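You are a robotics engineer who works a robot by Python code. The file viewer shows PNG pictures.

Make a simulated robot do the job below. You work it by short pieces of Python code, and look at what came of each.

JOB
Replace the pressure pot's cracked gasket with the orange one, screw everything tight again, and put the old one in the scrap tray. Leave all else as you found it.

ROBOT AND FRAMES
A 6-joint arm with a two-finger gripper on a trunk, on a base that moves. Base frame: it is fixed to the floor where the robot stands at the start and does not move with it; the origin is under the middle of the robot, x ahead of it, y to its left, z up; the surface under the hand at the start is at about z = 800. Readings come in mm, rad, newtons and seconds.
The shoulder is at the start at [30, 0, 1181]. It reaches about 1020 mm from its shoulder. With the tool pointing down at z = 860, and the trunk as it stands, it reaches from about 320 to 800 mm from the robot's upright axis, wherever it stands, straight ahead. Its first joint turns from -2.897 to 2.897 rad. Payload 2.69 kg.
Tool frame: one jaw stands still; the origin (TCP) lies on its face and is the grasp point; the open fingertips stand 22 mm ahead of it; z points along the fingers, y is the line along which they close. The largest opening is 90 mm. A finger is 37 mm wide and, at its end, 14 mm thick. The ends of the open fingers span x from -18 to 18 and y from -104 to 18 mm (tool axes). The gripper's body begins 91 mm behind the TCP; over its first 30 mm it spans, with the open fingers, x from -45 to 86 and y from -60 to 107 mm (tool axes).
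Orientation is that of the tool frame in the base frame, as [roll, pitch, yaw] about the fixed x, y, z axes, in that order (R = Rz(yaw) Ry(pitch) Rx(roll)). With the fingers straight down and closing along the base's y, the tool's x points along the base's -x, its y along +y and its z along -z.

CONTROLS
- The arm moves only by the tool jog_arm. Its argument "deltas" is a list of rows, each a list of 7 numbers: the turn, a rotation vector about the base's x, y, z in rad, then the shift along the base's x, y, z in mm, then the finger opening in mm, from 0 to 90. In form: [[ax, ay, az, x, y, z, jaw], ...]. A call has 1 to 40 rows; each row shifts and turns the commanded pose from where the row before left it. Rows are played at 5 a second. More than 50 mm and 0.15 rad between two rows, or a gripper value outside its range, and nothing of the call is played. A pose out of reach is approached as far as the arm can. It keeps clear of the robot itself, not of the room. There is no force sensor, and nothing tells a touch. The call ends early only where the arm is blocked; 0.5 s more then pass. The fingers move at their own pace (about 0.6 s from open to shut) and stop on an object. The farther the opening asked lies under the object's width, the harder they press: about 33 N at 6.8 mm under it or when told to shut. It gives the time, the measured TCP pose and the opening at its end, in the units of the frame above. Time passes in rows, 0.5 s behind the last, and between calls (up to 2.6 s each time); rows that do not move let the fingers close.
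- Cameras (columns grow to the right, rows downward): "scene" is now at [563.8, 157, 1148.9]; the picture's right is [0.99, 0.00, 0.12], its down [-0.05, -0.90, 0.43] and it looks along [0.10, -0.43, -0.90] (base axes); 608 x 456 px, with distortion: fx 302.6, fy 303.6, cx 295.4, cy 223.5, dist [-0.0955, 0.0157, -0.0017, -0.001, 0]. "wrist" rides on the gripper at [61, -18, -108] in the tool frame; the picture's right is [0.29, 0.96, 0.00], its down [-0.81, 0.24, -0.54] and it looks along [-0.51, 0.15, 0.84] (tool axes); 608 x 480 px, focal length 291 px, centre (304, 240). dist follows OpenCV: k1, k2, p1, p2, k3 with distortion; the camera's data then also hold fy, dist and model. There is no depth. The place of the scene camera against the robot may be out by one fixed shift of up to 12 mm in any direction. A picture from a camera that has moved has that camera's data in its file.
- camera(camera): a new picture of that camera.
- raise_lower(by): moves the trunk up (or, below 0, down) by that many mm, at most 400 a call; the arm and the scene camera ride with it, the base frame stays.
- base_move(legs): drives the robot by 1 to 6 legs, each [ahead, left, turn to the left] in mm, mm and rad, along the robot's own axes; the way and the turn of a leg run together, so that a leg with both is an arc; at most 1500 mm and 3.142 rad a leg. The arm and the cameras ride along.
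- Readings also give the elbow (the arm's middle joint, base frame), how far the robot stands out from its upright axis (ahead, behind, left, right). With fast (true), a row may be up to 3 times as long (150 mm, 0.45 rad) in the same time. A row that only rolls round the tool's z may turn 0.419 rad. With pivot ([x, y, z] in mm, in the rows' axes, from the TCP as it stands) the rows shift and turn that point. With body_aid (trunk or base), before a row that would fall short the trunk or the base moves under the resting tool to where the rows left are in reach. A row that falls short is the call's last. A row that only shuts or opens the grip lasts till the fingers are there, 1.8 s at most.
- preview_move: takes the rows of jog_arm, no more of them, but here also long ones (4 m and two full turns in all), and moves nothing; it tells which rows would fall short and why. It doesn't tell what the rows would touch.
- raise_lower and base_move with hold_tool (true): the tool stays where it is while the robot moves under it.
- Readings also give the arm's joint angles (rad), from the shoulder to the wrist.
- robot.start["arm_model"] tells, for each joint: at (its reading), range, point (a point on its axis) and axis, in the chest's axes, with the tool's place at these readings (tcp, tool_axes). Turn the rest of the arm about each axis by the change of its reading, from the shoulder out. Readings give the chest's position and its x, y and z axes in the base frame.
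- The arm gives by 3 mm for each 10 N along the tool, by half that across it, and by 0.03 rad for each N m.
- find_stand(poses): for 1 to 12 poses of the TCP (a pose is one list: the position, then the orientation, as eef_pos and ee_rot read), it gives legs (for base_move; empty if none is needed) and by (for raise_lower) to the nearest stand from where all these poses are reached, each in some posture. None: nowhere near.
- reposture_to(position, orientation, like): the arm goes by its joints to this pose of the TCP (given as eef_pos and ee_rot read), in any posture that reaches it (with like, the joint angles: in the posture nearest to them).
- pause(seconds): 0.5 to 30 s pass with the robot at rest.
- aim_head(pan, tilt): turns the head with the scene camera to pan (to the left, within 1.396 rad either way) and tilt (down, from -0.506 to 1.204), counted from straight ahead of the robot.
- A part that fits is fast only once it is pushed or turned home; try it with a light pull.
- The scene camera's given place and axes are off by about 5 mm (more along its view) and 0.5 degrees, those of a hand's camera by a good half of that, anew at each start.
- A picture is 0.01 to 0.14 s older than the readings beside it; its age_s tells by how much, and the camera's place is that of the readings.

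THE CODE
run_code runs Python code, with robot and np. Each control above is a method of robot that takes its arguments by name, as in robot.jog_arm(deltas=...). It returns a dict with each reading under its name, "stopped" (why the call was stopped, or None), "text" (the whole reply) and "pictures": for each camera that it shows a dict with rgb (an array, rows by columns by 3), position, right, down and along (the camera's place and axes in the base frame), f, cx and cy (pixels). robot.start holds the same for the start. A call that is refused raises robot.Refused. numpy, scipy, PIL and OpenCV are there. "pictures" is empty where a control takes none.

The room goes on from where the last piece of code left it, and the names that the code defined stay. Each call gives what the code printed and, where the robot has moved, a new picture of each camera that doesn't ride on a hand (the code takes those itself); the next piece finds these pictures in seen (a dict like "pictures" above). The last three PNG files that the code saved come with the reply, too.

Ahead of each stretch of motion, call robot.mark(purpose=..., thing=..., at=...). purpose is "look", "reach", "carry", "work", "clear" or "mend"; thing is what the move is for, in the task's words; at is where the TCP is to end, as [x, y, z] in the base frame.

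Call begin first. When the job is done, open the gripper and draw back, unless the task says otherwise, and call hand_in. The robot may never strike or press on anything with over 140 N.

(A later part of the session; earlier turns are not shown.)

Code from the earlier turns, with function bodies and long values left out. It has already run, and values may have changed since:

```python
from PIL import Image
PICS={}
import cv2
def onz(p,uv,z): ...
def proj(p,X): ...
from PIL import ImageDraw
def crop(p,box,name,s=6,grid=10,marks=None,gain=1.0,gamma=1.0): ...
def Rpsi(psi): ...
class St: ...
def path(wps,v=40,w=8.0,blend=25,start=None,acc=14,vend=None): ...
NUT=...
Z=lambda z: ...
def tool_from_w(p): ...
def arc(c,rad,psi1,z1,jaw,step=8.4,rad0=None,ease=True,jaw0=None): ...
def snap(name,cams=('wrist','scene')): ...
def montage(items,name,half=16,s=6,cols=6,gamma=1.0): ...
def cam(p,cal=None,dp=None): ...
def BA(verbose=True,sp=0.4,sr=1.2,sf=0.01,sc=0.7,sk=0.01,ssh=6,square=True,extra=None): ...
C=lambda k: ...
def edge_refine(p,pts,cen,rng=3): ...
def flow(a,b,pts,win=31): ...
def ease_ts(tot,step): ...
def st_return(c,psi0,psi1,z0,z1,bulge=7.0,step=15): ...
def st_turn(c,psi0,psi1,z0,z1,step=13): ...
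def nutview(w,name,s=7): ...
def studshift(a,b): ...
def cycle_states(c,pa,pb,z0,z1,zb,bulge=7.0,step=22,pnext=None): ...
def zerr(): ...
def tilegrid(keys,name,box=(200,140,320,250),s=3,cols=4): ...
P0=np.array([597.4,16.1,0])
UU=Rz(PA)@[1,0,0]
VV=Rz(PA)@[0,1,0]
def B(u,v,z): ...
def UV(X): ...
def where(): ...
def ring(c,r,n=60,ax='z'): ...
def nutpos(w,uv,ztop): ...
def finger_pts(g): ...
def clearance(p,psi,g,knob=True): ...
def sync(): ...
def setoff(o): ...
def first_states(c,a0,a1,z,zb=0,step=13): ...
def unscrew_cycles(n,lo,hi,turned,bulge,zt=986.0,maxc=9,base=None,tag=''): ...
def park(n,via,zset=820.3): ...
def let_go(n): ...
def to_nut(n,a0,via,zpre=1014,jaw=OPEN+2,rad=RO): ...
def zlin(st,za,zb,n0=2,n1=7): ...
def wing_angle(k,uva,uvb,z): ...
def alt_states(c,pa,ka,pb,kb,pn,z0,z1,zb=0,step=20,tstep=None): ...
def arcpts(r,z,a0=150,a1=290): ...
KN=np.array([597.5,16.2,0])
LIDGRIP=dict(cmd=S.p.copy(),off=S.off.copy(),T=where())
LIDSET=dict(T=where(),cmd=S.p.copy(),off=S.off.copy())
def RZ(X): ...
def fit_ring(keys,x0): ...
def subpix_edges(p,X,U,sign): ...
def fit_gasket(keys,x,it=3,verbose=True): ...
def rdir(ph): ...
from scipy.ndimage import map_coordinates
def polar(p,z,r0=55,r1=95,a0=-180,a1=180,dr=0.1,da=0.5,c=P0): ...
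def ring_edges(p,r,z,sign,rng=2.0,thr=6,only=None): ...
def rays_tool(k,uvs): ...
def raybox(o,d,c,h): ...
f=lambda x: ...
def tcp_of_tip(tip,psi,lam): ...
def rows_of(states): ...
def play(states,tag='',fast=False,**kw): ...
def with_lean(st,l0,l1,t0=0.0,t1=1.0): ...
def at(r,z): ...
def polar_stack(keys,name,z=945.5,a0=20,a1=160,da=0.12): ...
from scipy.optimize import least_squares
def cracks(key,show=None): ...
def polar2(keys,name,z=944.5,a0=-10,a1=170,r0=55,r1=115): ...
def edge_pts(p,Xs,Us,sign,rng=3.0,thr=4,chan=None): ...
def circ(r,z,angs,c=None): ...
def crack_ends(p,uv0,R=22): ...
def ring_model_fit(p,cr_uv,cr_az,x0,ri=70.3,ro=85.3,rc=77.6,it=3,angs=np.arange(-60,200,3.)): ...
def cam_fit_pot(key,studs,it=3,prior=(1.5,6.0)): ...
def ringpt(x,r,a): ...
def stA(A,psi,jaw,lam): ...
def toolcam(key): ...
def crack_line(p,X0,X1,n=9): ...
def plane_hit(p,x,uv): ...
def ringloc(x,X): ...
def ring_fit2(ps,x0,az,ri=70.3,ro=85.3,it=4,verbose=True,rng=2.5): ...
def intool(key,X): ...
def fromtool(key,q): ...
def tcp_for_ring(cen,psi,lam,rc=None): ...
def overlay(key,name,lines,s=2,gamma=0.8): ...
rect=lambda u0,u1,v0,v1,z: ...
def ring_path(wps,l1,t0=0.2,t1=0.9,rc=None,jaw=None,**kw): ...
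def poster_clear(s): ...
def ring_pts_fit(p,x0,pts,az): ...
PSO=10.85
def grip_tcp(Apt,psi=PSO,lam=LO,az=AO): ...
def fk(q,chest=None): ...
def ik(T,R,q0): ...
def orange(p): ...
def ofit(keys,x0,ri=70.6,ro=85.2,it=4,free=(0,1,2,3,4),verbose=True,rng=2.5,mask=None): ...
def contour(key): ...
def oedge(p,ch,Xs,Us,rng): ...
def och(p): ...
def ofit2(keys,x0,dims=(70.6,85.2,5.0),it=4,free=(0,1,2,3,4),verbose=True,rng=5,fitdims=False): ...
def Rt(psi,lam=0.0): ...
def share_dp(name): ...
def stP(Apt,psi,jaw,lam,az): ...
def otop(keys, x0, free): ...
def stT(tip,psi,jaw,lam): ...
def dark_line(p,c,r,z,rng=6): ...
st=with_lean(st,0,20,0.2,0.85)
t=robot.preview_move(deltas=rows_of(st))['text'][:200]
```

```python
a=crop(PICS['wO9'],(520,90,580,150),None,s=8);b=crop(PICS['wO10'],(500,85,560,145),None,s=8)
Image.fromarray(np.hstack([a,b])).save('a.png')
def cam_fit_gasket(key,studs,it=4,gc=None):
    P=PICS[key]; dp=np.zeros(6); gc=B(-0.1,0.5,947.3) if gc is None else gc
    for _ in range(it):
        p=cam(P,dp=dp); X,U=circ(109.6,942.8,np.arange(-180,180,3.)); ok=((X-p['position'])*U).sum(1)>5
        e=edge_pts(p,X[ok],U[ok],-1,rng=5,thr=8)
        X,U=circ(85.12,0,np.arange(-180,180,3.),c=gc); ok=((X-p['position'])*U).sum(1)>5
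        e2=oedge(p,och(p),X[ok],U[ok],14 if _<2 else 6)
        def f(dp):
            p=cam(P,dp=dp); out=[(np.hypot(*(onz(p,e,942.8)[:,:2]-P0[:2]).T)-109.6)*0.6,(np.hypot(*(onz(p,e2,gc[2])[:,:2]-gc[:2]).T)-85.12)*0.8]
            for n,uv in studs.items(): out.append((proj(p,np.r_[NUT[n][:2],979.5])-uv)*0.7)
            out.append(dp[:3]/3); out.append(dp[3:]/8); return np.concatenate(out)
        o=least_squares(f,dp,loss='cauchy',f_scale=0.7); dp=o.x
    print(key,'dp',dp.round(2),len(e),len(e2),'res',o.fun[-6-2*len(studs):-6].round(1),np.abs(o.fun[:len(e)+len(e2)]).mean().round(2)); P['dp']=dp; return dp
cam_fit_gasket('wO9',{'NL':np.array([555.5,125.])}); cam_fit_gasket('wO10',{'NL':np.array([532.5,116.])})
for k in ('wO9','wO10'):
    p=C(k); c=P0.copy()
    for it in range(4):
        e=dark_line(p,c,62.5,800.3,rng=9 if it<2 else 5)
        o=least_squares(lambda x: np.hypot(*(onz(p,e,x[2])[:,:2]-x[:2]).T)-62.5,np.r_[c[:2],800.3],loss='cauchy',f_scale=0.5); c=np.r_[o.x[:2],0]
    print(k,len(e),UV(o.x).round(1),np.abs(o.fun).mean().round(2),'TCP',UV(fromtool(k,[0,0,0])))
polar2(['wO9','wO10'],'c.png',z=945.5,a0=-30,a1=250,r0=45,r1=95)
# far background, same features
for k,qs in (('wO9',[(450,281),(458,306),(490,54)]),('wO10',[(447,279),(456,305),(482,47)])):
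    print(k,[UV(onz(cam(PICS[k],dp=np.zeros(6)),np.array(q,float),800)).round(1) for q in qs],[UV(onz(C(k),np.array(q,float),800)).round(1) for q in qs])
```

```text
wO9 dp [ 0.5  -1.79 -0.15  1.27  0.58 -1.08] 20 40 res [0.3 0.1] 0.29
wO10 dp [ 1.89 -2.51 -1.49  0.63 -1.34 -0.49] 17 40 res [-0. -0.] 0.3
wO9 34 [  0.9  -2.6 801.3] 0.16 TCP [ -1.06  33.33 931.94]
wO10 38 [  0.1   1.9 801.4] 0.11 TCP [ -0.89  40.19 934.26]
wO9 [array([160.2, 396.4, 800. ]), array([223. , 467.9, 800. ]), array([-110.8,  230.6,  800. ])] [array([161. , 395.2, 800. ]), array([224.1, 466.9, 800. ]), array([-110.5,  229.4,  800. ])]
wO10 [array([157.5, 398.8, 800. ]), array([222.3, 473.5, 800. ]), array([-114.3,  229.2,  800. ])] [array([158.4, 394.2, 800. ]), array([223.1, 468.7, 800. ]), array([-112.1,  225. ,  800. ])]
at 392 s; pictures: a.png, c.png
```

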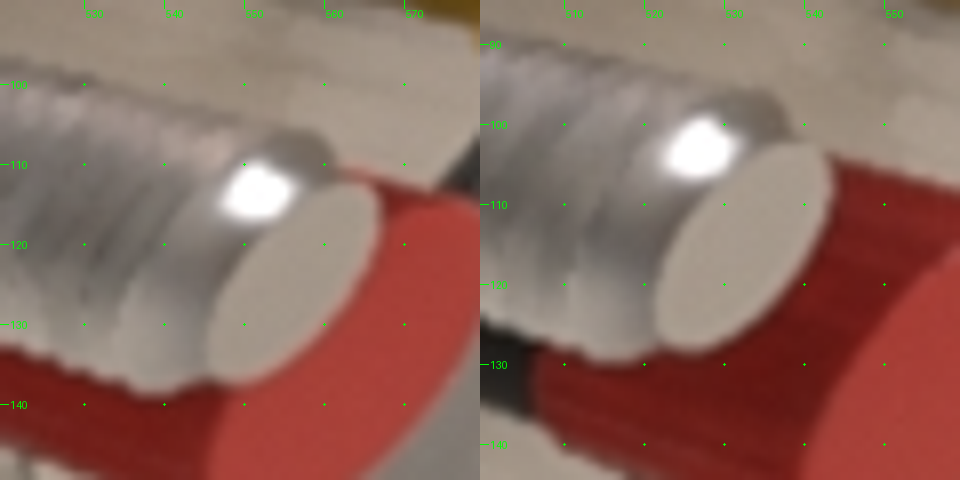

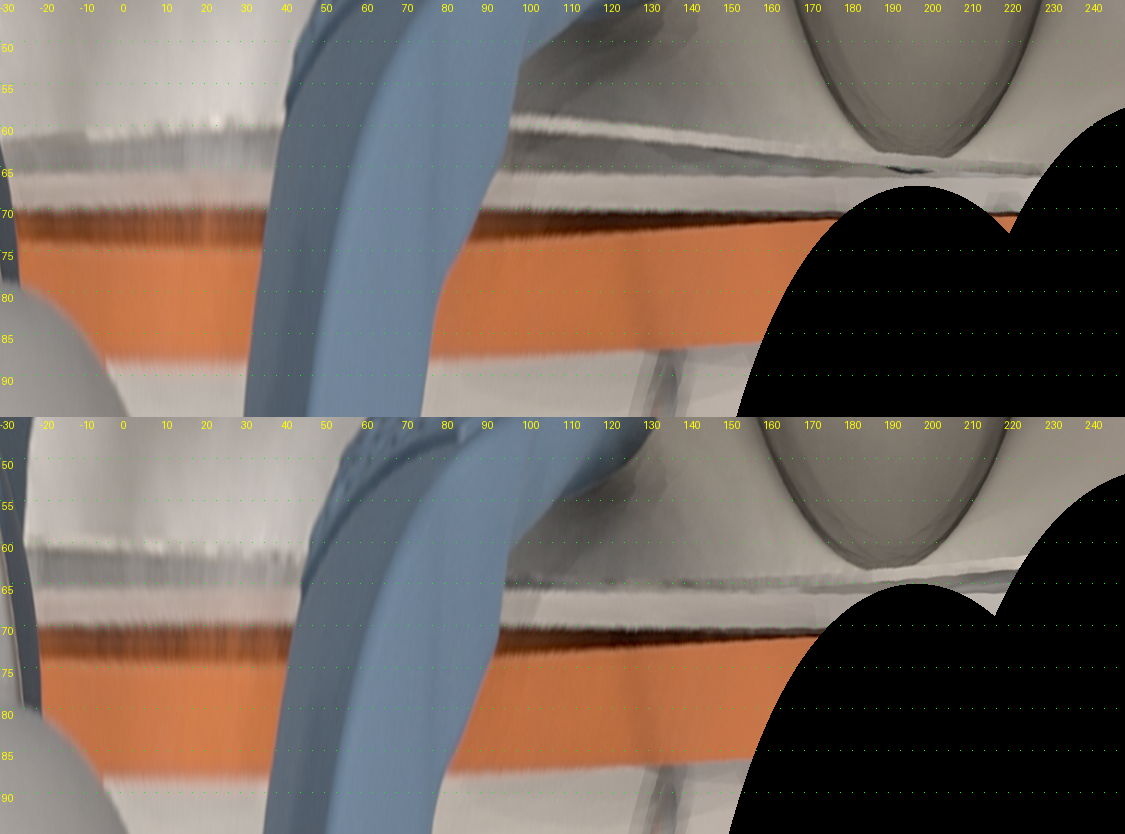

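```python
robot.mark(purpose='mend',thing='liner in the pot',at=[float(v) for v in B(0.5,28,930)])
play([(B(0.3,v,z),PSO,j,l) for v,z,j,l in ((42,937,14,19),(38.5,936,24,15.5),(36,934,36,10.5),(34.5,932,48,5.5),(34,930.5,60,1.8),(33.5,930,69,0))],'open in liner')
def liner(k):
    p=C(k); c=P0.copy()
    for it in range(4):
        e=dark_line(p,c,62.5,800.8,rng=9 if it<2 else 5)
        o=least_squares(lambda x: np.hypot(*(onz(p,e,800.8)[:,:2]-x[:2]).T)-62.5,c[:2],loss='cauchy',f_scale=0.5); c=np.r_[o.x[:2],0]
    print(k,len(e),'liner floor',UV(c).round(1),np.abs(o.fun).mean().round(2),'TCP',UV(fromtool(k,[0,0,0])))
snap('O11',('wrist',))
Image.fromarray(PICS['wO11']['rgb']).resize((1216,960),Image.BICUBIC).save('a.png')
cam_fit_gasket('wO11',{}); liner('wO11')
polar2(['wO10','wO11'],'c.png',z=945.5,a0=-60,a1=220,r0=45,r1=95)
```

```text
open in liner t=393.2 cmd=[591.39  49.06 930.  ] psi=10.8 | meas=[591.5  48.  930.2] d=[ 0.11 -1.06  0.2 ] dpsi=-0.04 lean=[-0.22 -0.08] gap=68.7 q7=0.007 stop=None
  snap O11 T [591.79  49.69 929.47] d [ 0.4   0.63 -0.53] lean [-0.07 -0.31]
wO11 dp [-0.04 -1.81 -0.72  1.18  1.04 -0.47] 23 46 res [] 0.13
wO11 56 liner floor [0.2 1.6 0. ] 0.15 TCP [  0.35  32.39 928.73]
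at 393 s; pictures: scene, a.png, c.png
```

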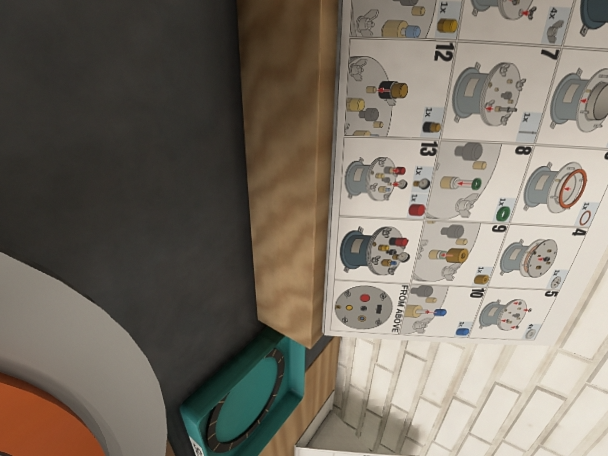

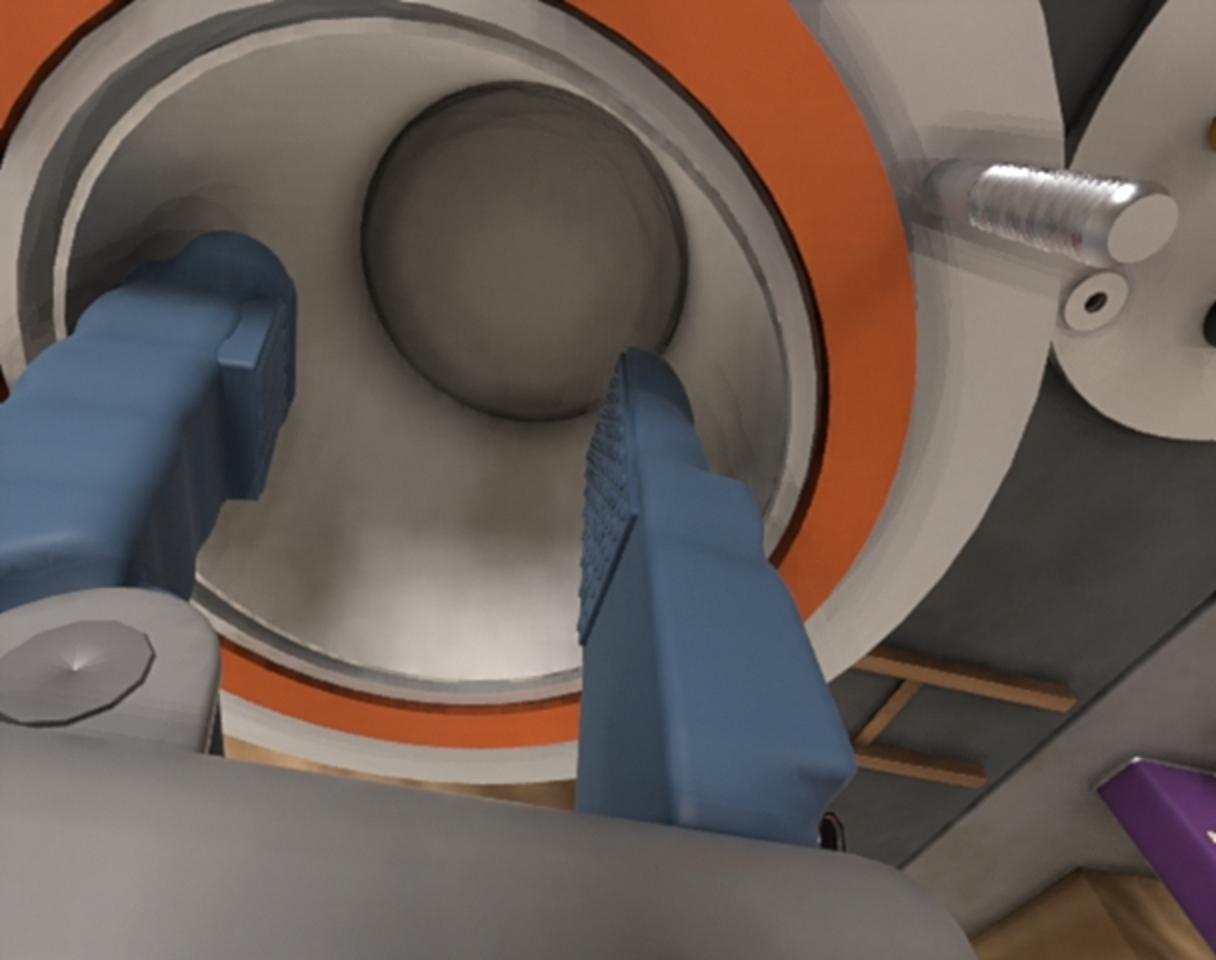

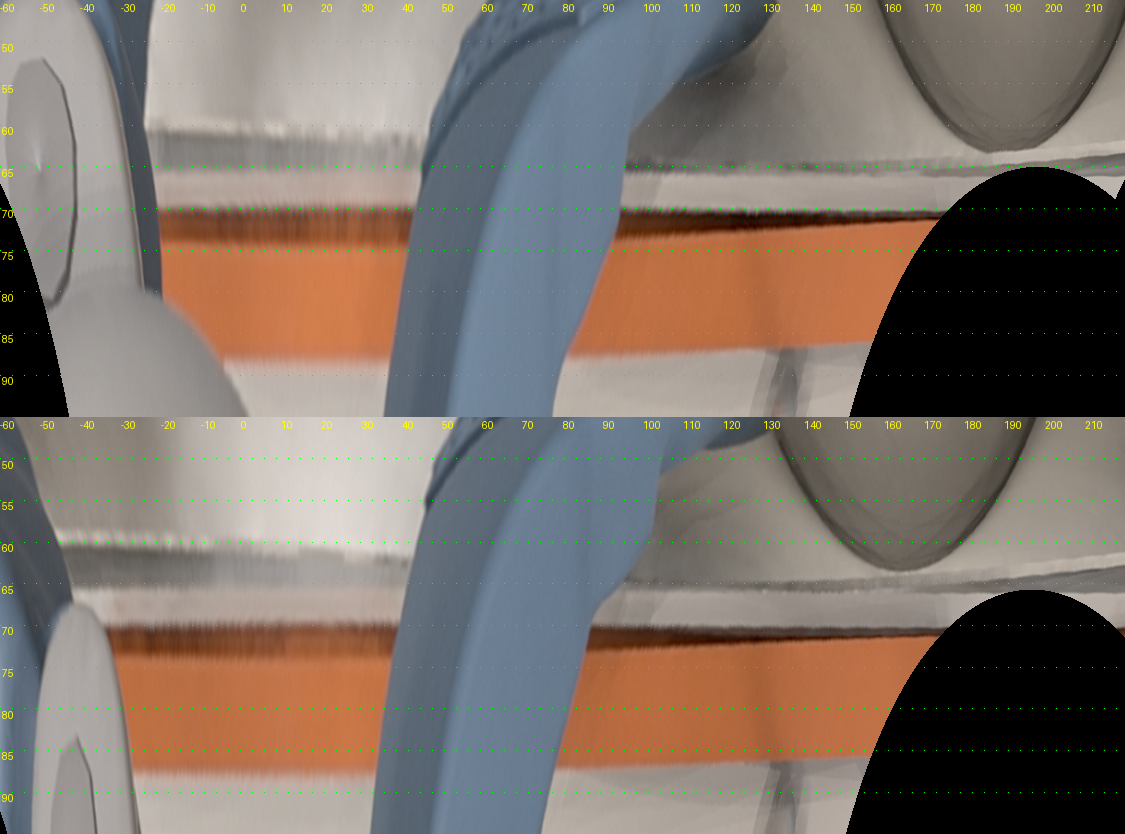

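```python
def liner_rim(k,z=944.0,angs=np.arange(190,250,2.)):
    p=C(k); out=[]
    g=cv2.GaussianBlur(cv2.cvtColor(p['rgb'],cv2.COLOR_RGB2GRAY).astype(np.float32),(0,0),0.5)
    for a in (200,215,230,245,255,-40,-30,-20):
        rr=np.arange(55,66,0.1); X=P0+np.outer(rr,rdir(a))+Z(z); uv=proj(p,X)
        if uv.min()<1: continue
        v=map_coordinates(g,[uv[:,1],uv[:,0]],order=3); out.append((a,round(float(rr[np.argmin(np.gradient(v))]),1)))
    print(k,'rim outer edge',out)
liner_rim('wO11')
play([(B(0.6,32,930.5),PSO,69,0),(B(0.9,30.8,931.2),PSO,69,0)],'nudge back'); snap('O12',('wrist',))
cam_fit_gasket('wO12',{}); liner('wO12'); liner_rim('wO12')
a=crop(PICS['wO11'],(0,0,440,260),None,s=2,grid=0);b=crop(PICS['wO12'],(0,0,440,260),None,s=2,grid=0)
Image.fromarray(np.vstack([a,b])).save('a.png')
```

```text
wO11 rim outer edge [(215, 63.5), (230, 62.9), (245, 62.4), (255, 62.2), (-40, 62.0), (-30, 62.3), (-20, 62.7)]
nudge back t=394.0 cmd=[592.49  46.52 931.2 ] psi=10.8 | meas=[593.8  46.2 930.8] d=[ 1.31 -0.32 -0.4 ] dpsi=0.07 lean=[-0.22 -0.08] gap=68.7 q7=-0.003 stop=None
  snap O12 T [593.28  45.13 930.51] d [ 0.79 -1.39 -0.69] lean [-0.09 -0.21]
wO12 dp [-0.19  0.02 -0.04  0.95  1.34  0.02] 23 48 res [] 0.12
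wO12 57 liner floor [0.3 1.  0. ] 0.17 TCP [  1.11  29.47 930.41]
wO12 rim outer edge [(200, 64.4), (215, 63.9), (230, 63.5), (245, 63.1), (255, 63.0), (-40, 62.6), (-30, 62.8), (-20, 63.0)]
at 394 s; pictures: scene, a.png
```

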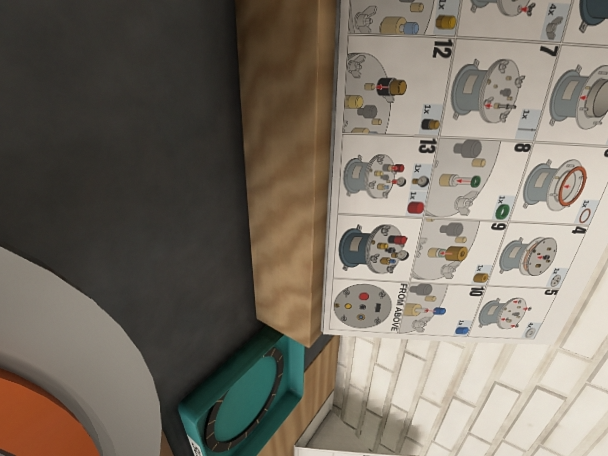

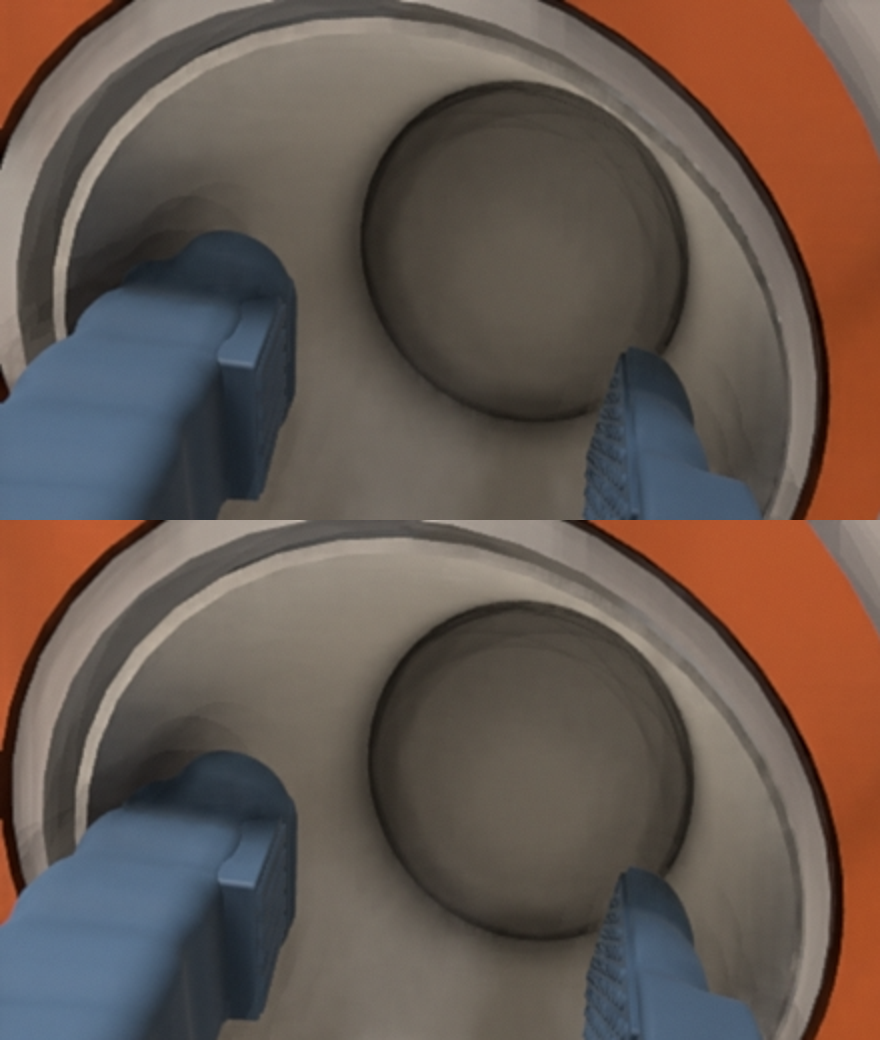

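```python
play([(B(1.1,29.3,932),PSO,69,0)],'nudge back'); snap('O13',('wrist',))
cam_fit_gasket('wO13',{}); liner('wO13'); liner_rim('wO13')
crop(PICS['wO13'],(0,0,480,400),'a.png',s=2,grid=0)
print(LIDSET,LIDGRIP,KN,UV(LIDSET))
```

```text
nudge back t=394.4 cmd=[592.96  45.08 932.  ] psi=10.8 | meas=[592.2  46.1 931.6] d=[-0.76  1.02 -0.4 ] dpsi=0.07 lean=[-0.22 -0.08] gap=68.7 q7=-0.003 stop=None
  snap O13 T [593.09  44.05 930.21] d [ 0.13 -1.03 -1.79] lean [-0.18 -0.21]
wO13 dp [-0.    0.3   0.19  1.38 -0.22  0.15] 24 47 res [] 0.14
wO13 58 liner floor [0.5 0.3 0. ] 0.18 TCP [  1.13  28.71 930.45]
wO13 rim outer edge [(200, 64.4), (215, 64.1), (230, 63.9), (245, 63.6), (255, 63.5), (-40, 63.4), (-30, 63.5), (-20, 63.4)]
Traceback (most recent call last):
  File "code139", line 4, in <module>
    print(LIDSET,LIDGRIP,KN,UV(LIDSET))
                            ~~^^^^^^^^
  File "code28", line 4, in UV
    def UV(X): X=np.array(X)-P0; return np.stack([X@UU,X@VV,X[...,2]],-1)
                 ~~~~~~~~~~~^~~
TypeError: unsupported operand type(s) for -: 'dict' and 'float'
at 394 s; pictures: scene, a.png
```

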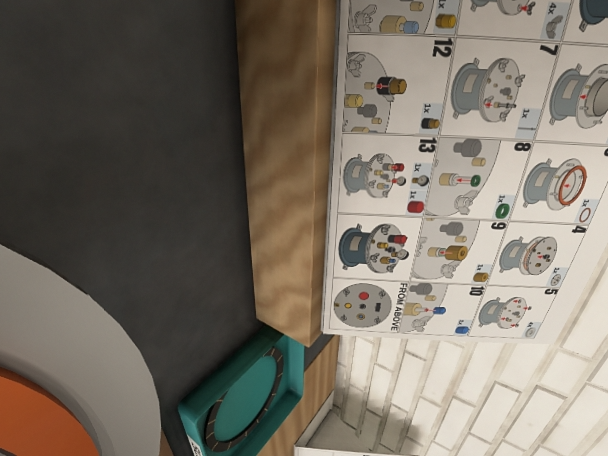

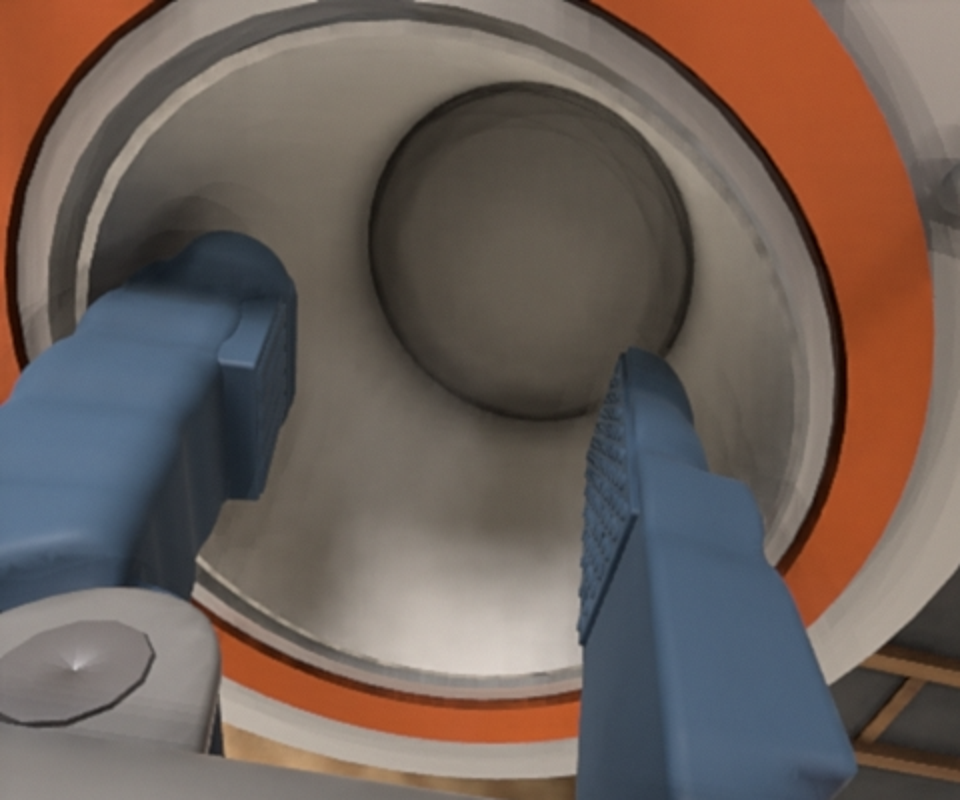

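```python
print(LIDSET,LIDGRIP,KN)
Image.fromarray(PICS['wK0']['rgb']).resize((1216,960),Image.BICUBIC).save('a.png')
Image.fromarray(PICS['wK6']['rgb']).resize((1216,960),Image.BICUBIC).save('b.png')
Image.fromarray(PICS['wK7']['rgb']).resize((1216,960),Image.BICUBIC).save('c.png')
for k in ['wpreK']+['wK%d'%i for i in range(8)]: print(k,UV(PICS[k]['T']).round(1),PICS[k]['psi'],np.degrees(PICS[k]['R'][:2,2]).round(2))
```

```text
{'T': array([418.35, 287.76, 829.69]), 'cmd': array([420.12, 288.2 , 826.  ]), 'off': array([ 2.03, -3.47,  5.21])} {'cmd': array([585.71,  13.94, 983.  ]), 'off': array([ 0.3 , -3.56,  4.39]), 'T': array([585.28,  14.41, 984.37])} [597.5  16.2   0. ]
wpreK [ -14.6   -1.2 1048.8] 100.85 [-0.01 -0.02]
wK0 [-11.9   0.4 985.5] 100.85 [0.15 0.02]
wK1 [-14.1  -0.3 995.8] 100.85 [-0.17  0.09]
wK2 [ -11.1    0.9 1026.6] 100.85 [-0.05 -0.04]
wK3 [-123.7  303.1 1012. ] 10.85 [-0.24 -0.19]
wK4 [-122.9  300.4  840.6] 10.85 [-0.12 -0.21]
wK5 [-124.8  300.5  829.8] 10.85 [-0.03  0.02]
wK6 [-125.4  303.9  829.5] 10.85 [ 0.03 -0.14]
wK7 [-124.7  303.2  938.8] 10.85 [-0.07 -0.18]
at 394 s; pictures: a.png, b.png, c.png
```

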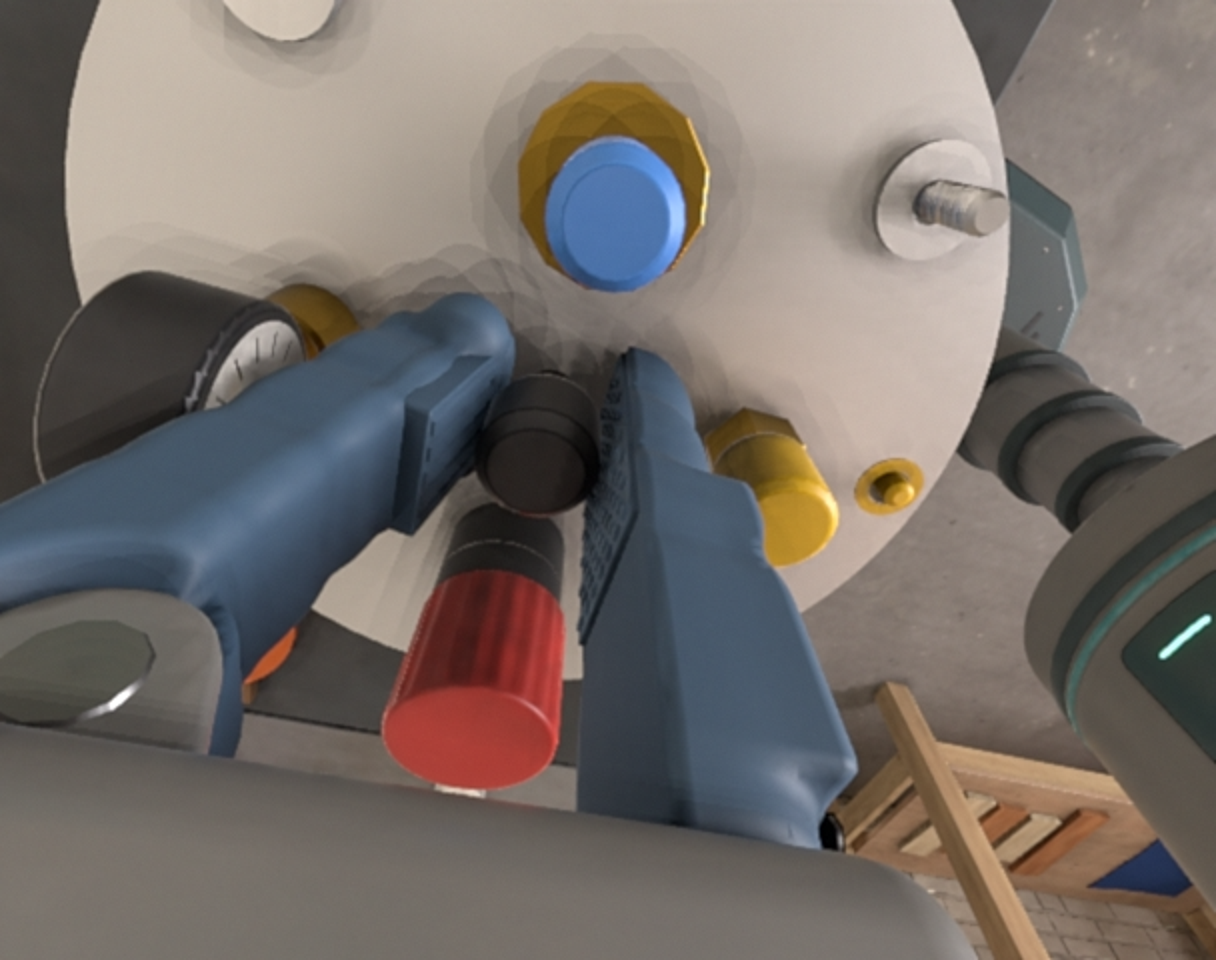

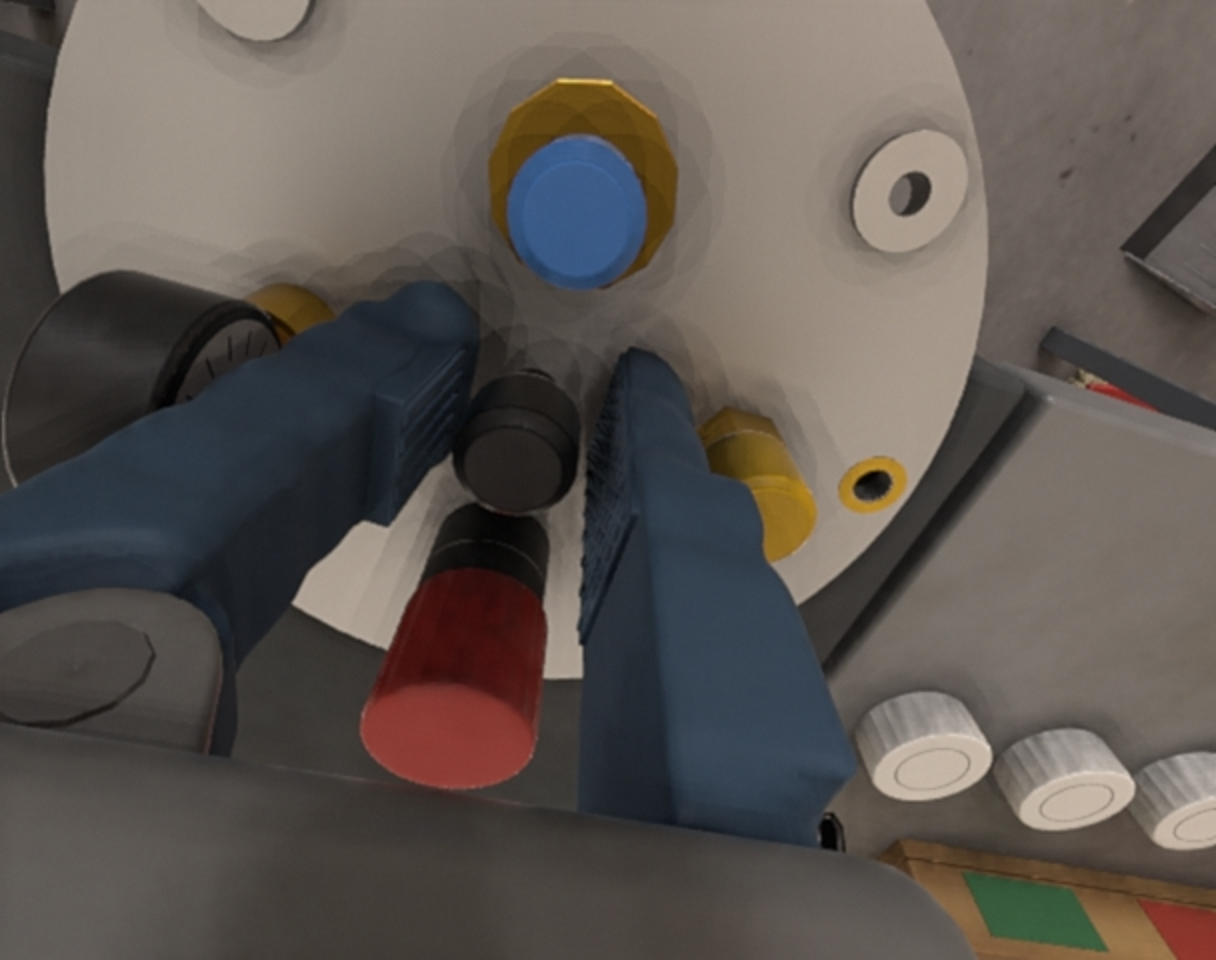

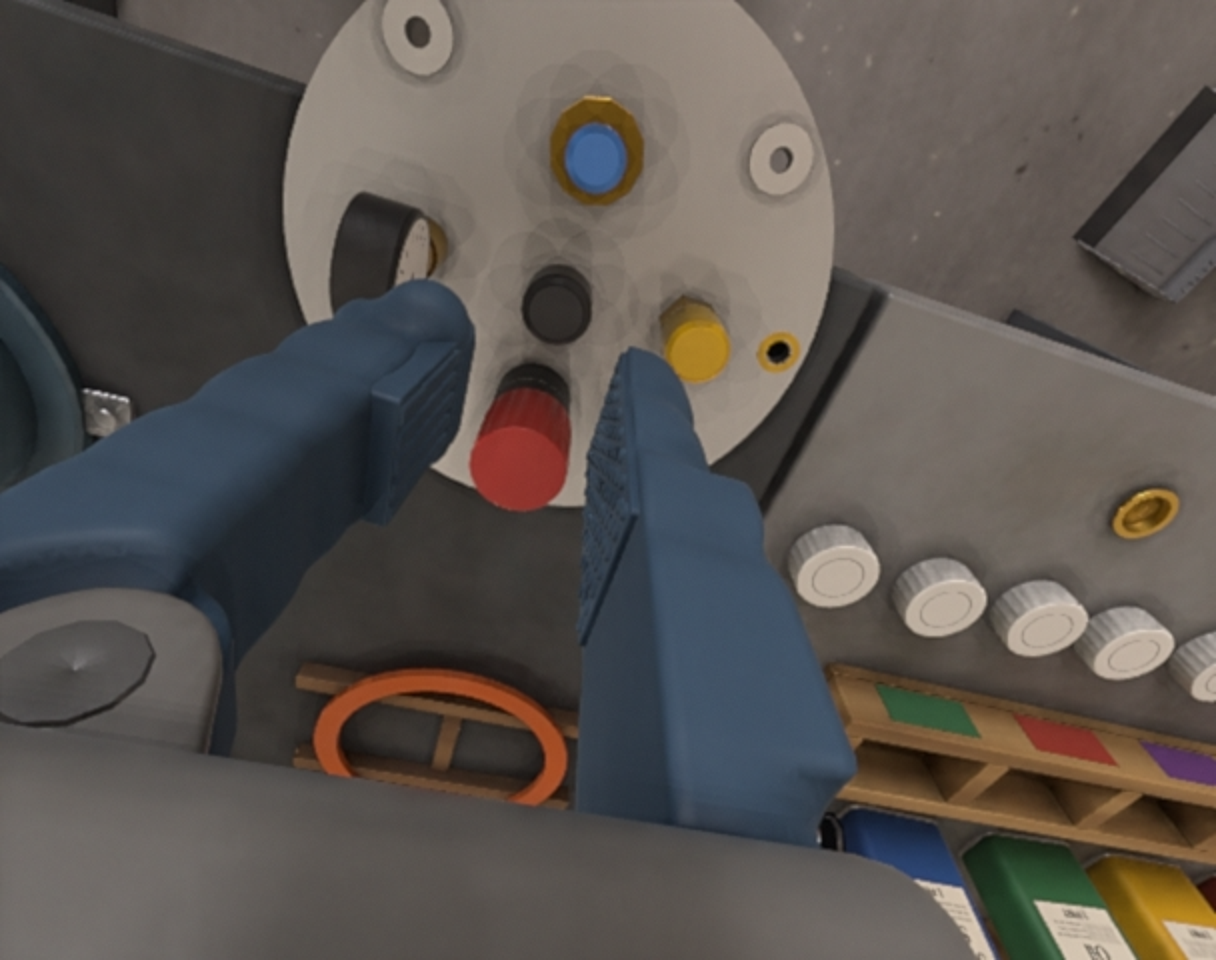

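```python
def circle_fit(p,c0,r,z,sign,rng=2.0,thr=3,free_r=False,it=3,only_away=True,step=6):
    c=np.array(c0,float)[:2].copy(); e=np.zeros((0,2)); rr=r
    for _ in range(it):
        U=np.array([rdir(a) for a in np.arange(0,360,step)]); X=np.r_[c,z]+U*rr
        ok=((X-p['position'])*U).sum(1)>-0.25*np.linalg.norm((X-p['position'])[:,:2],axis=1) if only_away else np.ones(len(U),bool)
        e=edge_pts(p,X[ok],U[ok],sign,rng=rng,thr=thr)
        if len(e)<5: return None,0,0,0
        Q=onz(p,e,z)[:,:2]
        o=least_squares(lambda x: np.hypot(*(Q-x[:2]).T)-(x[2] if free_r else r),np.r_[c,rr] if free_r else c,loss='cauchy',f_scale=0.25); c=o.x[:2]; rr=o.x[2] if free_r else r
    return np.r_[c,z],rr,len(e),np.abs(o.fun).mean()
def topview(p,c,z,half=20,res=0.1,rot=0.0,gamma=0.8):
    s=np.arange(-half,half,res); A,Bb=np.meshgrid(s,s); e1=rdir(rot); e2=rdir(rot+90)
    X=np.r_[c[:2],z]+np.outer(-Bb.ravel(),e1)+np.outer(-A.ravel(),e2); uv=proj(p,X)
    im=np.stack([map_coordinates(p['rgb'][...,k].astype(float),[uv[:,1],uv[:,0]],order=3) for k in range(3)],-1).reshape(A.shape+(3,))
    v=X-p['position']; bad=(v@p['along']<0.5*np.linalg.norm(v,axis=1)).reshape(A.shape); im[bad]=0
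    return np.clip(255*np.clip(im/255,0,1)**gamma,0,255).astype(np.uint8)
ims=[]
for k in ('wK7','wO11','wG11'):
    ims.append(topview(C(k),B(-124,290,0),802.5,half=125,res=0.6))
ims2=[topview(C(k),B(-124,290,0),802.5,half=125,res=0.6) for k in ('wG14','wO3','sK7')]
Image.fromarray(np.vstack([np.hstack(ims),np.hstack(ims2)])).save('a.png')
```

```text
at 394 s; pictures: a.png
```

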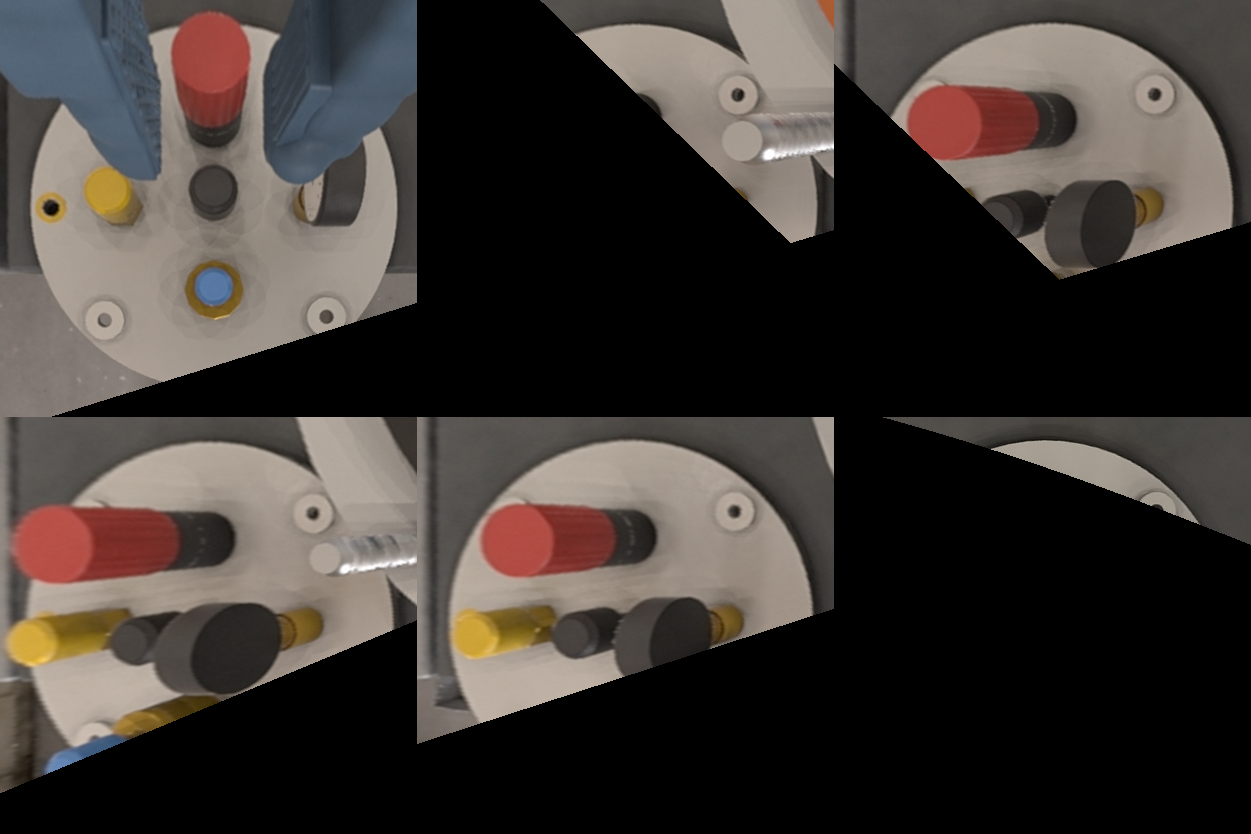

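```python
KS=B(-124.6,289.5,0)
robot.mark(purpose='reach',thing='lid',at=[float(v) for v in LIDSET['T']])
st=path([(B(0.5,31,945),PSO,50,10),(B(0,33,998),PSO,31,22),(B(-8,150,995),PSO,31),(B(-42,296,925),PSO,31)],v=38,acc=12,blend=22)
print(robot.preview_move(deltas=rows_of(st))['text'][:200])
play(st,'to lid'); snap('L0')
Image.fromarray(PICS['wL0']['rgb']).resize((1216,960),Image.BICUBIC).save('a.png')
```

```text
every row is in reach
to lid t=397.5 cmd=[500.43 298.9  925.  ] psi=10.8 | meas=[500.5 299.7 924.6] d=[ 0.07  0.8  -0.4 ] dpsi=-0.04 lean=[-0.2  -0.19] gap=31.4 q7=0.588 stop=None
  snap L0 T [500.37 298.77 924.13] d [-0.06 -0.13 -0.87] lean [-0.18 -0.38]
at 397 s; pictures: scene, a.png
```

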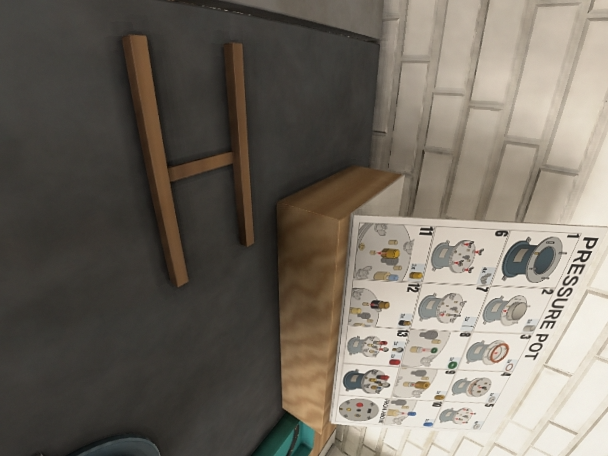

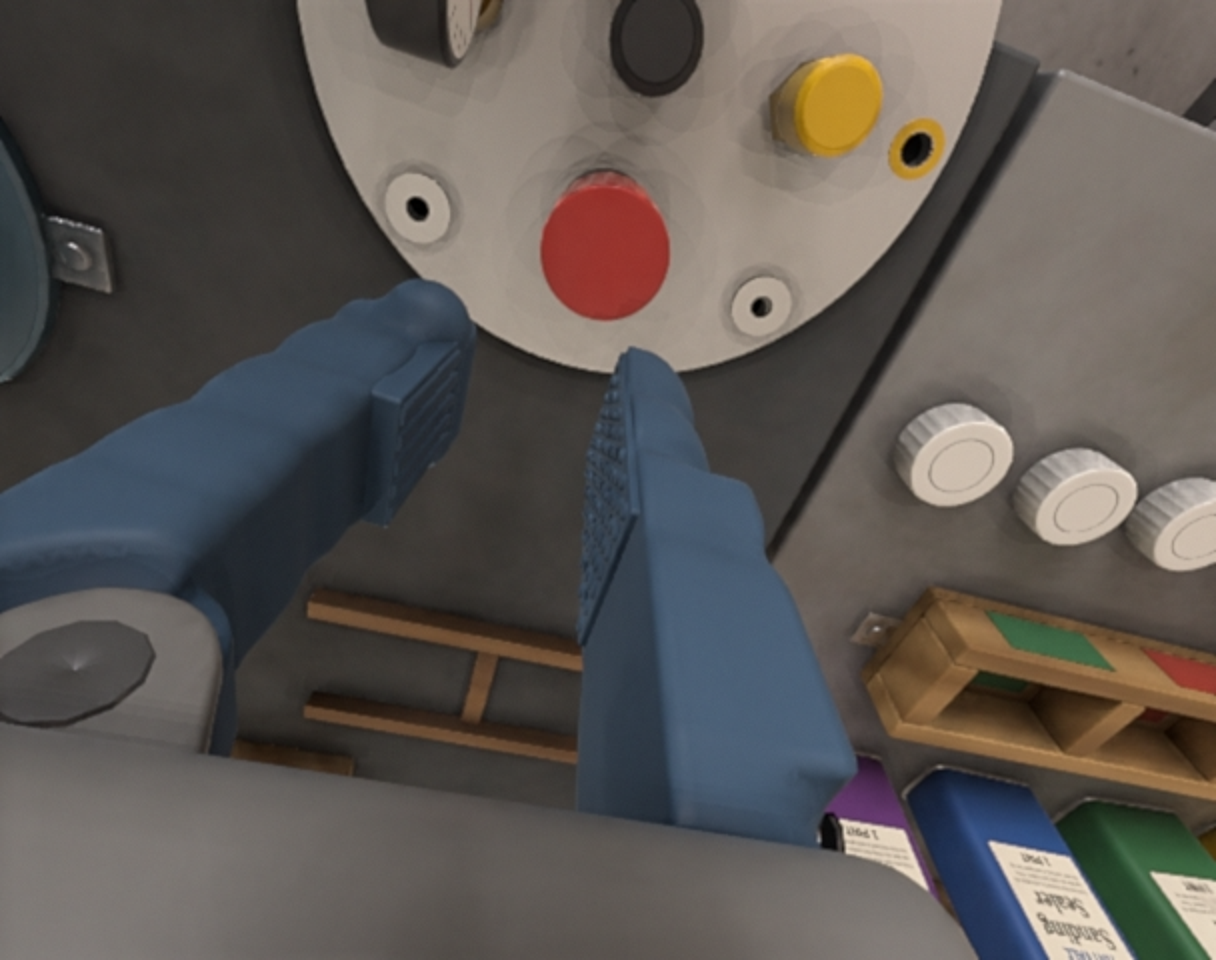

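```python
def yellow_ring(p,c0,z):
    a=p['rgb'].astype(np.float32); ch=cv2.GaussianBlur(a[...,0]-a[...,2],(0,0),0.4); c=np.array(c0,float)[:2]; r=9.
    for _ in range(4):
        U=np.array([rdir(t) for t in np.arange(0,360,8.)]); e=edge_pts(p,np.r_[c,z]+U*r,U,-1,rng=3.5 if _<1 else 2,thr=15,chan=ch); Q=onz(p,e,z)[:,:2]
        o=least_squares(lambda x: np.hypot(*(Q-x[:2]).T)-x[2],np.r_[c,r],loss='cauchy',f_scale=0.25); c=o.x[:2]; r=o.x[2]
    return np.r_[c,z],r,len(e)
def washer_fit(p,c0,z):
    """match a bright annulus: hole centre (dark) and outer edge"""
    ch,rh,nh,eh=circle_fit(p,c0,4.3,z,1,rng=2.2,thr=6,free_r=True,only_away=False,step=15,it=4)
    co,ro_,no,eo=circle_fit(p,ch if ch is not None else c0,12,z,-1,rng=1.6,thr=3,free_r=True,only_away=True)
    return ch,rh,nh,co,ro_,no
def lidfit(key,c0,ang0,z,names=('NL','FL','FR','NR'),verbose=True):
    p=C(key); c,r,n,e=circle_fit(p,c0,109.6,z,-1,rng=4,thr=6,free_r=True,step=3,it=4)
    yc,yr,yn=yellow_ring(p,c+rdir(180+ang0)*95.5,z+0.3); d=yc-c; ang=(np.degrees(np.arctan2(d@VV,d@UU))-180+180)%360-180
    print(key,'centre',UV(c).round(2),'R',round(r,2),n,round(e,2),'guide r',np.hypot(*d[:2]).round(2),'ang',round(ang,2),'yr',round(yr,2),yn)
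    out={}
    for nme in names:
        a={'FL':45,'NL':135,'NR':-135,'FR':-45}[nme]; h=c+rdir(a+ang)*94.3*r/109.6
        ch,rh,nh,co,ro_,no=washer_fit(p,h,z+2.4)
        f=lambda q: None if q is None else np.array([(q-h)@rdir(ang),(q-h)@rdir(ang+90)]).round(2)
        print('   ',nme,'hole',f(ch),round(rh,2),nh,'outer',f(co),round(ro_,2),no); out[nme]=(h,ch,co)
    return c,ang,out
_=lidfit('wL0',KS,-90,801.5,('NL','FL'))
_=lidfit('wK7',KS,-90,801.5,('NR','FR'))
_=lidfit('wK6',KS,-90,801.5,('NR',))
_=lidfit('wK5',KS,-90,801.5,('NR',))
_=lidfit('wK0',P0,0,956,('NR',))
_=lidfit('wK2',P0,0,997,('NR',))
_=lidfit('wpreK',P0,0,956,('NR','FR'))
```

```text
wL0 centre [-123.4  287.4  801.5] R 109.98 48 0.06 guide r 97.87 ang -89.5 yr 9.2 45
    NL hole [-1.15 -2.53] 4.03 12 outer [-1.04 -2.45] 11.5 25
    FL hole [-1.53 -0.15] 3.95 24 outer [-1.58 -0.18] 11.46 38
wK7 centre [-121.98  286.87  801.5 ] R 110.32 58 0.13 guide r 98.09 ang -89.31 yr 9.16 45
    NR hole [ 1.07 -0.87] 4.23 16 outer [ 1.02 -0.98] 11.46 26
    FR hole [-0.82 -0.49] 4.18 24 outer [-0.81 -0.5 ] 11.56 21
wK6 centre [-123.21  286.63  801.5 ] R 109.61 42 0.14 guide r 97.6 ang -89.41 yr 9.23 45
    NR hole None 0 0 outer None 0 0
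wK5 centre [-123.41  287.92  801.5 ] R 110.22 33 0.06 guide r 98.1 ang -89.47 yr 9.28 45
    NR hole None 0 0 outer None 0 0
wK0 centre [  0.92   2.   956.  ] R 111.21 34 0.14 guide r 98.98 ang 0.21 yr 9.35 45
    NR hole [-0.3  -0.08] 4.51 20 outer [0.05 0.12] 11.62 36
wK2 centre [  1.37   2.37 997.  ] R 111.15 35 0.12 guide r 99.05 ang -0.09 yr 9.4 45
    NR hole [-0.05 -0.08] 4.29 24 outer [-0.08 -0.07] 11.63 38
wpreK centre [  0.56   0.9  956.  ] R 109.74 39 0.08 guide r 97.6 ang 0.1 yr 9.16 45
    NR hole [ 0.09 -0.08] 4.52 19 outer [0.26 0.05] 11.43 36
    FR hole [-0.5  -0.53] 4.55 11 outer [-0.52 -0.03] 11.37 16
at 397 s; pictures: none, as the robot has not moved
```

```python
res={}
for nme in ('NL','FL'):
    X=np.r_[NUT[nme][:2],958.2]; L=[]
    for k in PICS:
        try: p=C(k)
        except Exception: continue
        v=X-p['position']; d=np.linalg.norm(v)
        if v@p['along']<0.6*d or d>330: continue
        uv=proj(p,X)
        if not(15<uv[0]<590 and 15<uv[1]<440): continue
        a=p['rgb'][int(uv[1])-8:int(uv[1])+9,int(uv[0])-8:int(uv[0])+9].astype(int)
        if (a[...,2]-a[...,0]>8).mean()>0.2 or (k[0]=='w' and uv[1]>370): continue
        L.append((k,round(d),round(np.degrees(np.arccos(-v[2]/d)))))
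    res[nme]=L; print(nme,L)
```

```text
NL [('w0', 243, 7), ('s0', 209, 28), ('w1', 242, 7), ('w4', 194, 19), ('w5', 187, 18), ('s5', 158, 38), ('w6', 181, 19), ('w7', 152, 24), ('w8', 151, 24), ('w9', 152, 25), ('s9', 127, 48), ('w10', 153, 24), ('w11', 152, 24), ('w12', 152, 24), ('w13', 153, 24), ('w14', 154, 24), ('w15_0', 154, 24), ('w15_1', 156, 24), ('w15_2', 157, 24), ('w16', 156, 24), ('w17_0', 155, 23), ('w17_1', 156, 23), ('w17_2', 162, 22), ('s19', 231, 96), ('s20', 233, 100), ('s21', 234, 100), ('w22', 216, 42), ('wpreFL', 226, 42), ('wFLg', 207, 49), ('wFLl', 206, 44), ('wG0', 235, 27), ('wG1', 235, 26), ('wG2', 145, 22), ('wG3', 136, 23), ('wG5', 132, 4), ('wG6', 121, 3), ('wG7', 124, 2), ('wG8', 124, 2), ('wG9', 125, 2), ('wG10', 133, 2), ('wG11', 132, 2), ('wG12', 131, 20), ('wG13', 131, 20), ('wG14', 130, 33), ('wG15', 129, 33), ('wG16', 119, 28), ('wG17', 120, 27), ('wG18', 129, 22), ('wO3', 157, 15), ('wO4', 131, 19), ('wO5', 122, 21), ('wO6', 122, 19), ('wO7', 126, 4), ('wO9', 111, 51), ('wO10', 107, 47), ('wO11', 94, 33), ('wO12', 98, 34), ('wO13', 98, 34)]
FL [('w0', 291, 34), ('s0', 213, 30), ('s1', 232, 16), ('w1', 290, 34), ('w4', 269, 47), ('s4', 192, 48), ('w5', 227, 38), ('w9', 203, 47), ('s10', 208, 66), ('s13', 134, 50), ('s19', 317, 94), ('wNRub5', 289, 59), ('wpreFR', 216, 40), ('wFRl', 246, 52), ('wpreFL', 178, 21), ('wFLg', 151, 25), ('wFLf', 155, 24), ('wFL1', 149, 25), ('wFL2', 150, 26), ('wFL3', 148, 25), ('wFL4', 148, 25), ('wFLt0', 149, 25), ('wFLk0', 149, 24), ('wFLt1', 151, 24), ('wFLk1', 151, 25), ('wFLt2', 152, 24), ('wFLk2', 150, 25), ('wFLt3', 152, 24), ('wFLk3', 152, 24), ('wFLt4', 154, 24), ('wFLk4', 153, 24), ('wFLt5', 154, 24), ('wFLk5', 153, 24), ('wFLl', 161, 22), ('spreK', 242, 40), ('sK2', 223, 43), ('sG0', 208, 18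), ('sG1', 208, 18), ('wG5', 183, 44), ('wG6', 177, 47), ('wG7', 180, 46), ('wG8', 180, 46), ('wG9', 180, 46), ('wG10', 188, 45), ('wG11', 186, 45), ('wG12', 182, 48), ('wG13', 183, 47), ('wG14', 181, 53), ('wG15', 180, 53), ('wG16', 172, 52), ('wG17', 173, 52), ('wG18', 179, 48), ('wO4', 178, 46), ('wO5', 172, 49), ('wO6', 173, 48), ('wO7', 181, 46), ('wO8', 245, 59)]
at 397 s; pictures: none, as the robot has not moved
```

```python
ims=[]
for k,n in (('w22','NL'),('wpreFL','NL'),('wFLl','NL'),('spreK','FL'),('sK2','FL'),('wFLl','FL')):
    im=Image.fromarray(topview(C(k),NUT[n],958.2 if k!='sK2' else 999,half=22,res=0.11)); d=ImageDraw.Draw(im); d.text((3,3),k+n,fill=(255,0,0)); d.line([(195,200),(205,200)],fill=(0,255,0)); d.line([(200,195),(200,205)],fill=(0,255,0)); ims.append(np.array(im))
Image.fromarray(np.vstack([np.hstack(ims[:3]),np.hstack(ims[3:])])).save('a.png')
Image.fromarray(PICS['s0']['rgb']).resize((1216,912),Image.BICUBIC).save('b.png')
Image.fromarray(PICS['sK2']['rgb']).resize((1216,912),Image.BICUBIC).save('c.png')
for k in ('s0','sK2','sL0'):
    p=PICS[k]; R_=p.get('R',Rpsi(0)); T_=p.get('T',np.array(robot.start['eef_pos'])); print(k,p.get('head'),R_.T@(np.array(p['position'])-T_),R_.T@p['along'],R_.T@p['right'],R_.T@p['down'])
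```

```text
s0 [-0.117, 0.443] [-11.96  67.75 -58.2 ] [-0.11 -0.43  0.9 ] [-0.99  0.   -0.12] [ 0.05 -0.9  -0.43]
sK2 [-0.948, 0.443] [ -86.19   68.35 -101.89] [-0.74 -0.43  0.53] [-0.58 -0.   -0.81] [ 0.35 -0.91 -0.25]
sL0 [-0.948, 0.443] [ -86.3    67.43 -102.05] [-0.73 -0.43  0.53] [-0.58 -0.   -0.81] [ 0.35 -0.9  -0.25]
at 397 s; pictures: a.png, b.png, c.png
```

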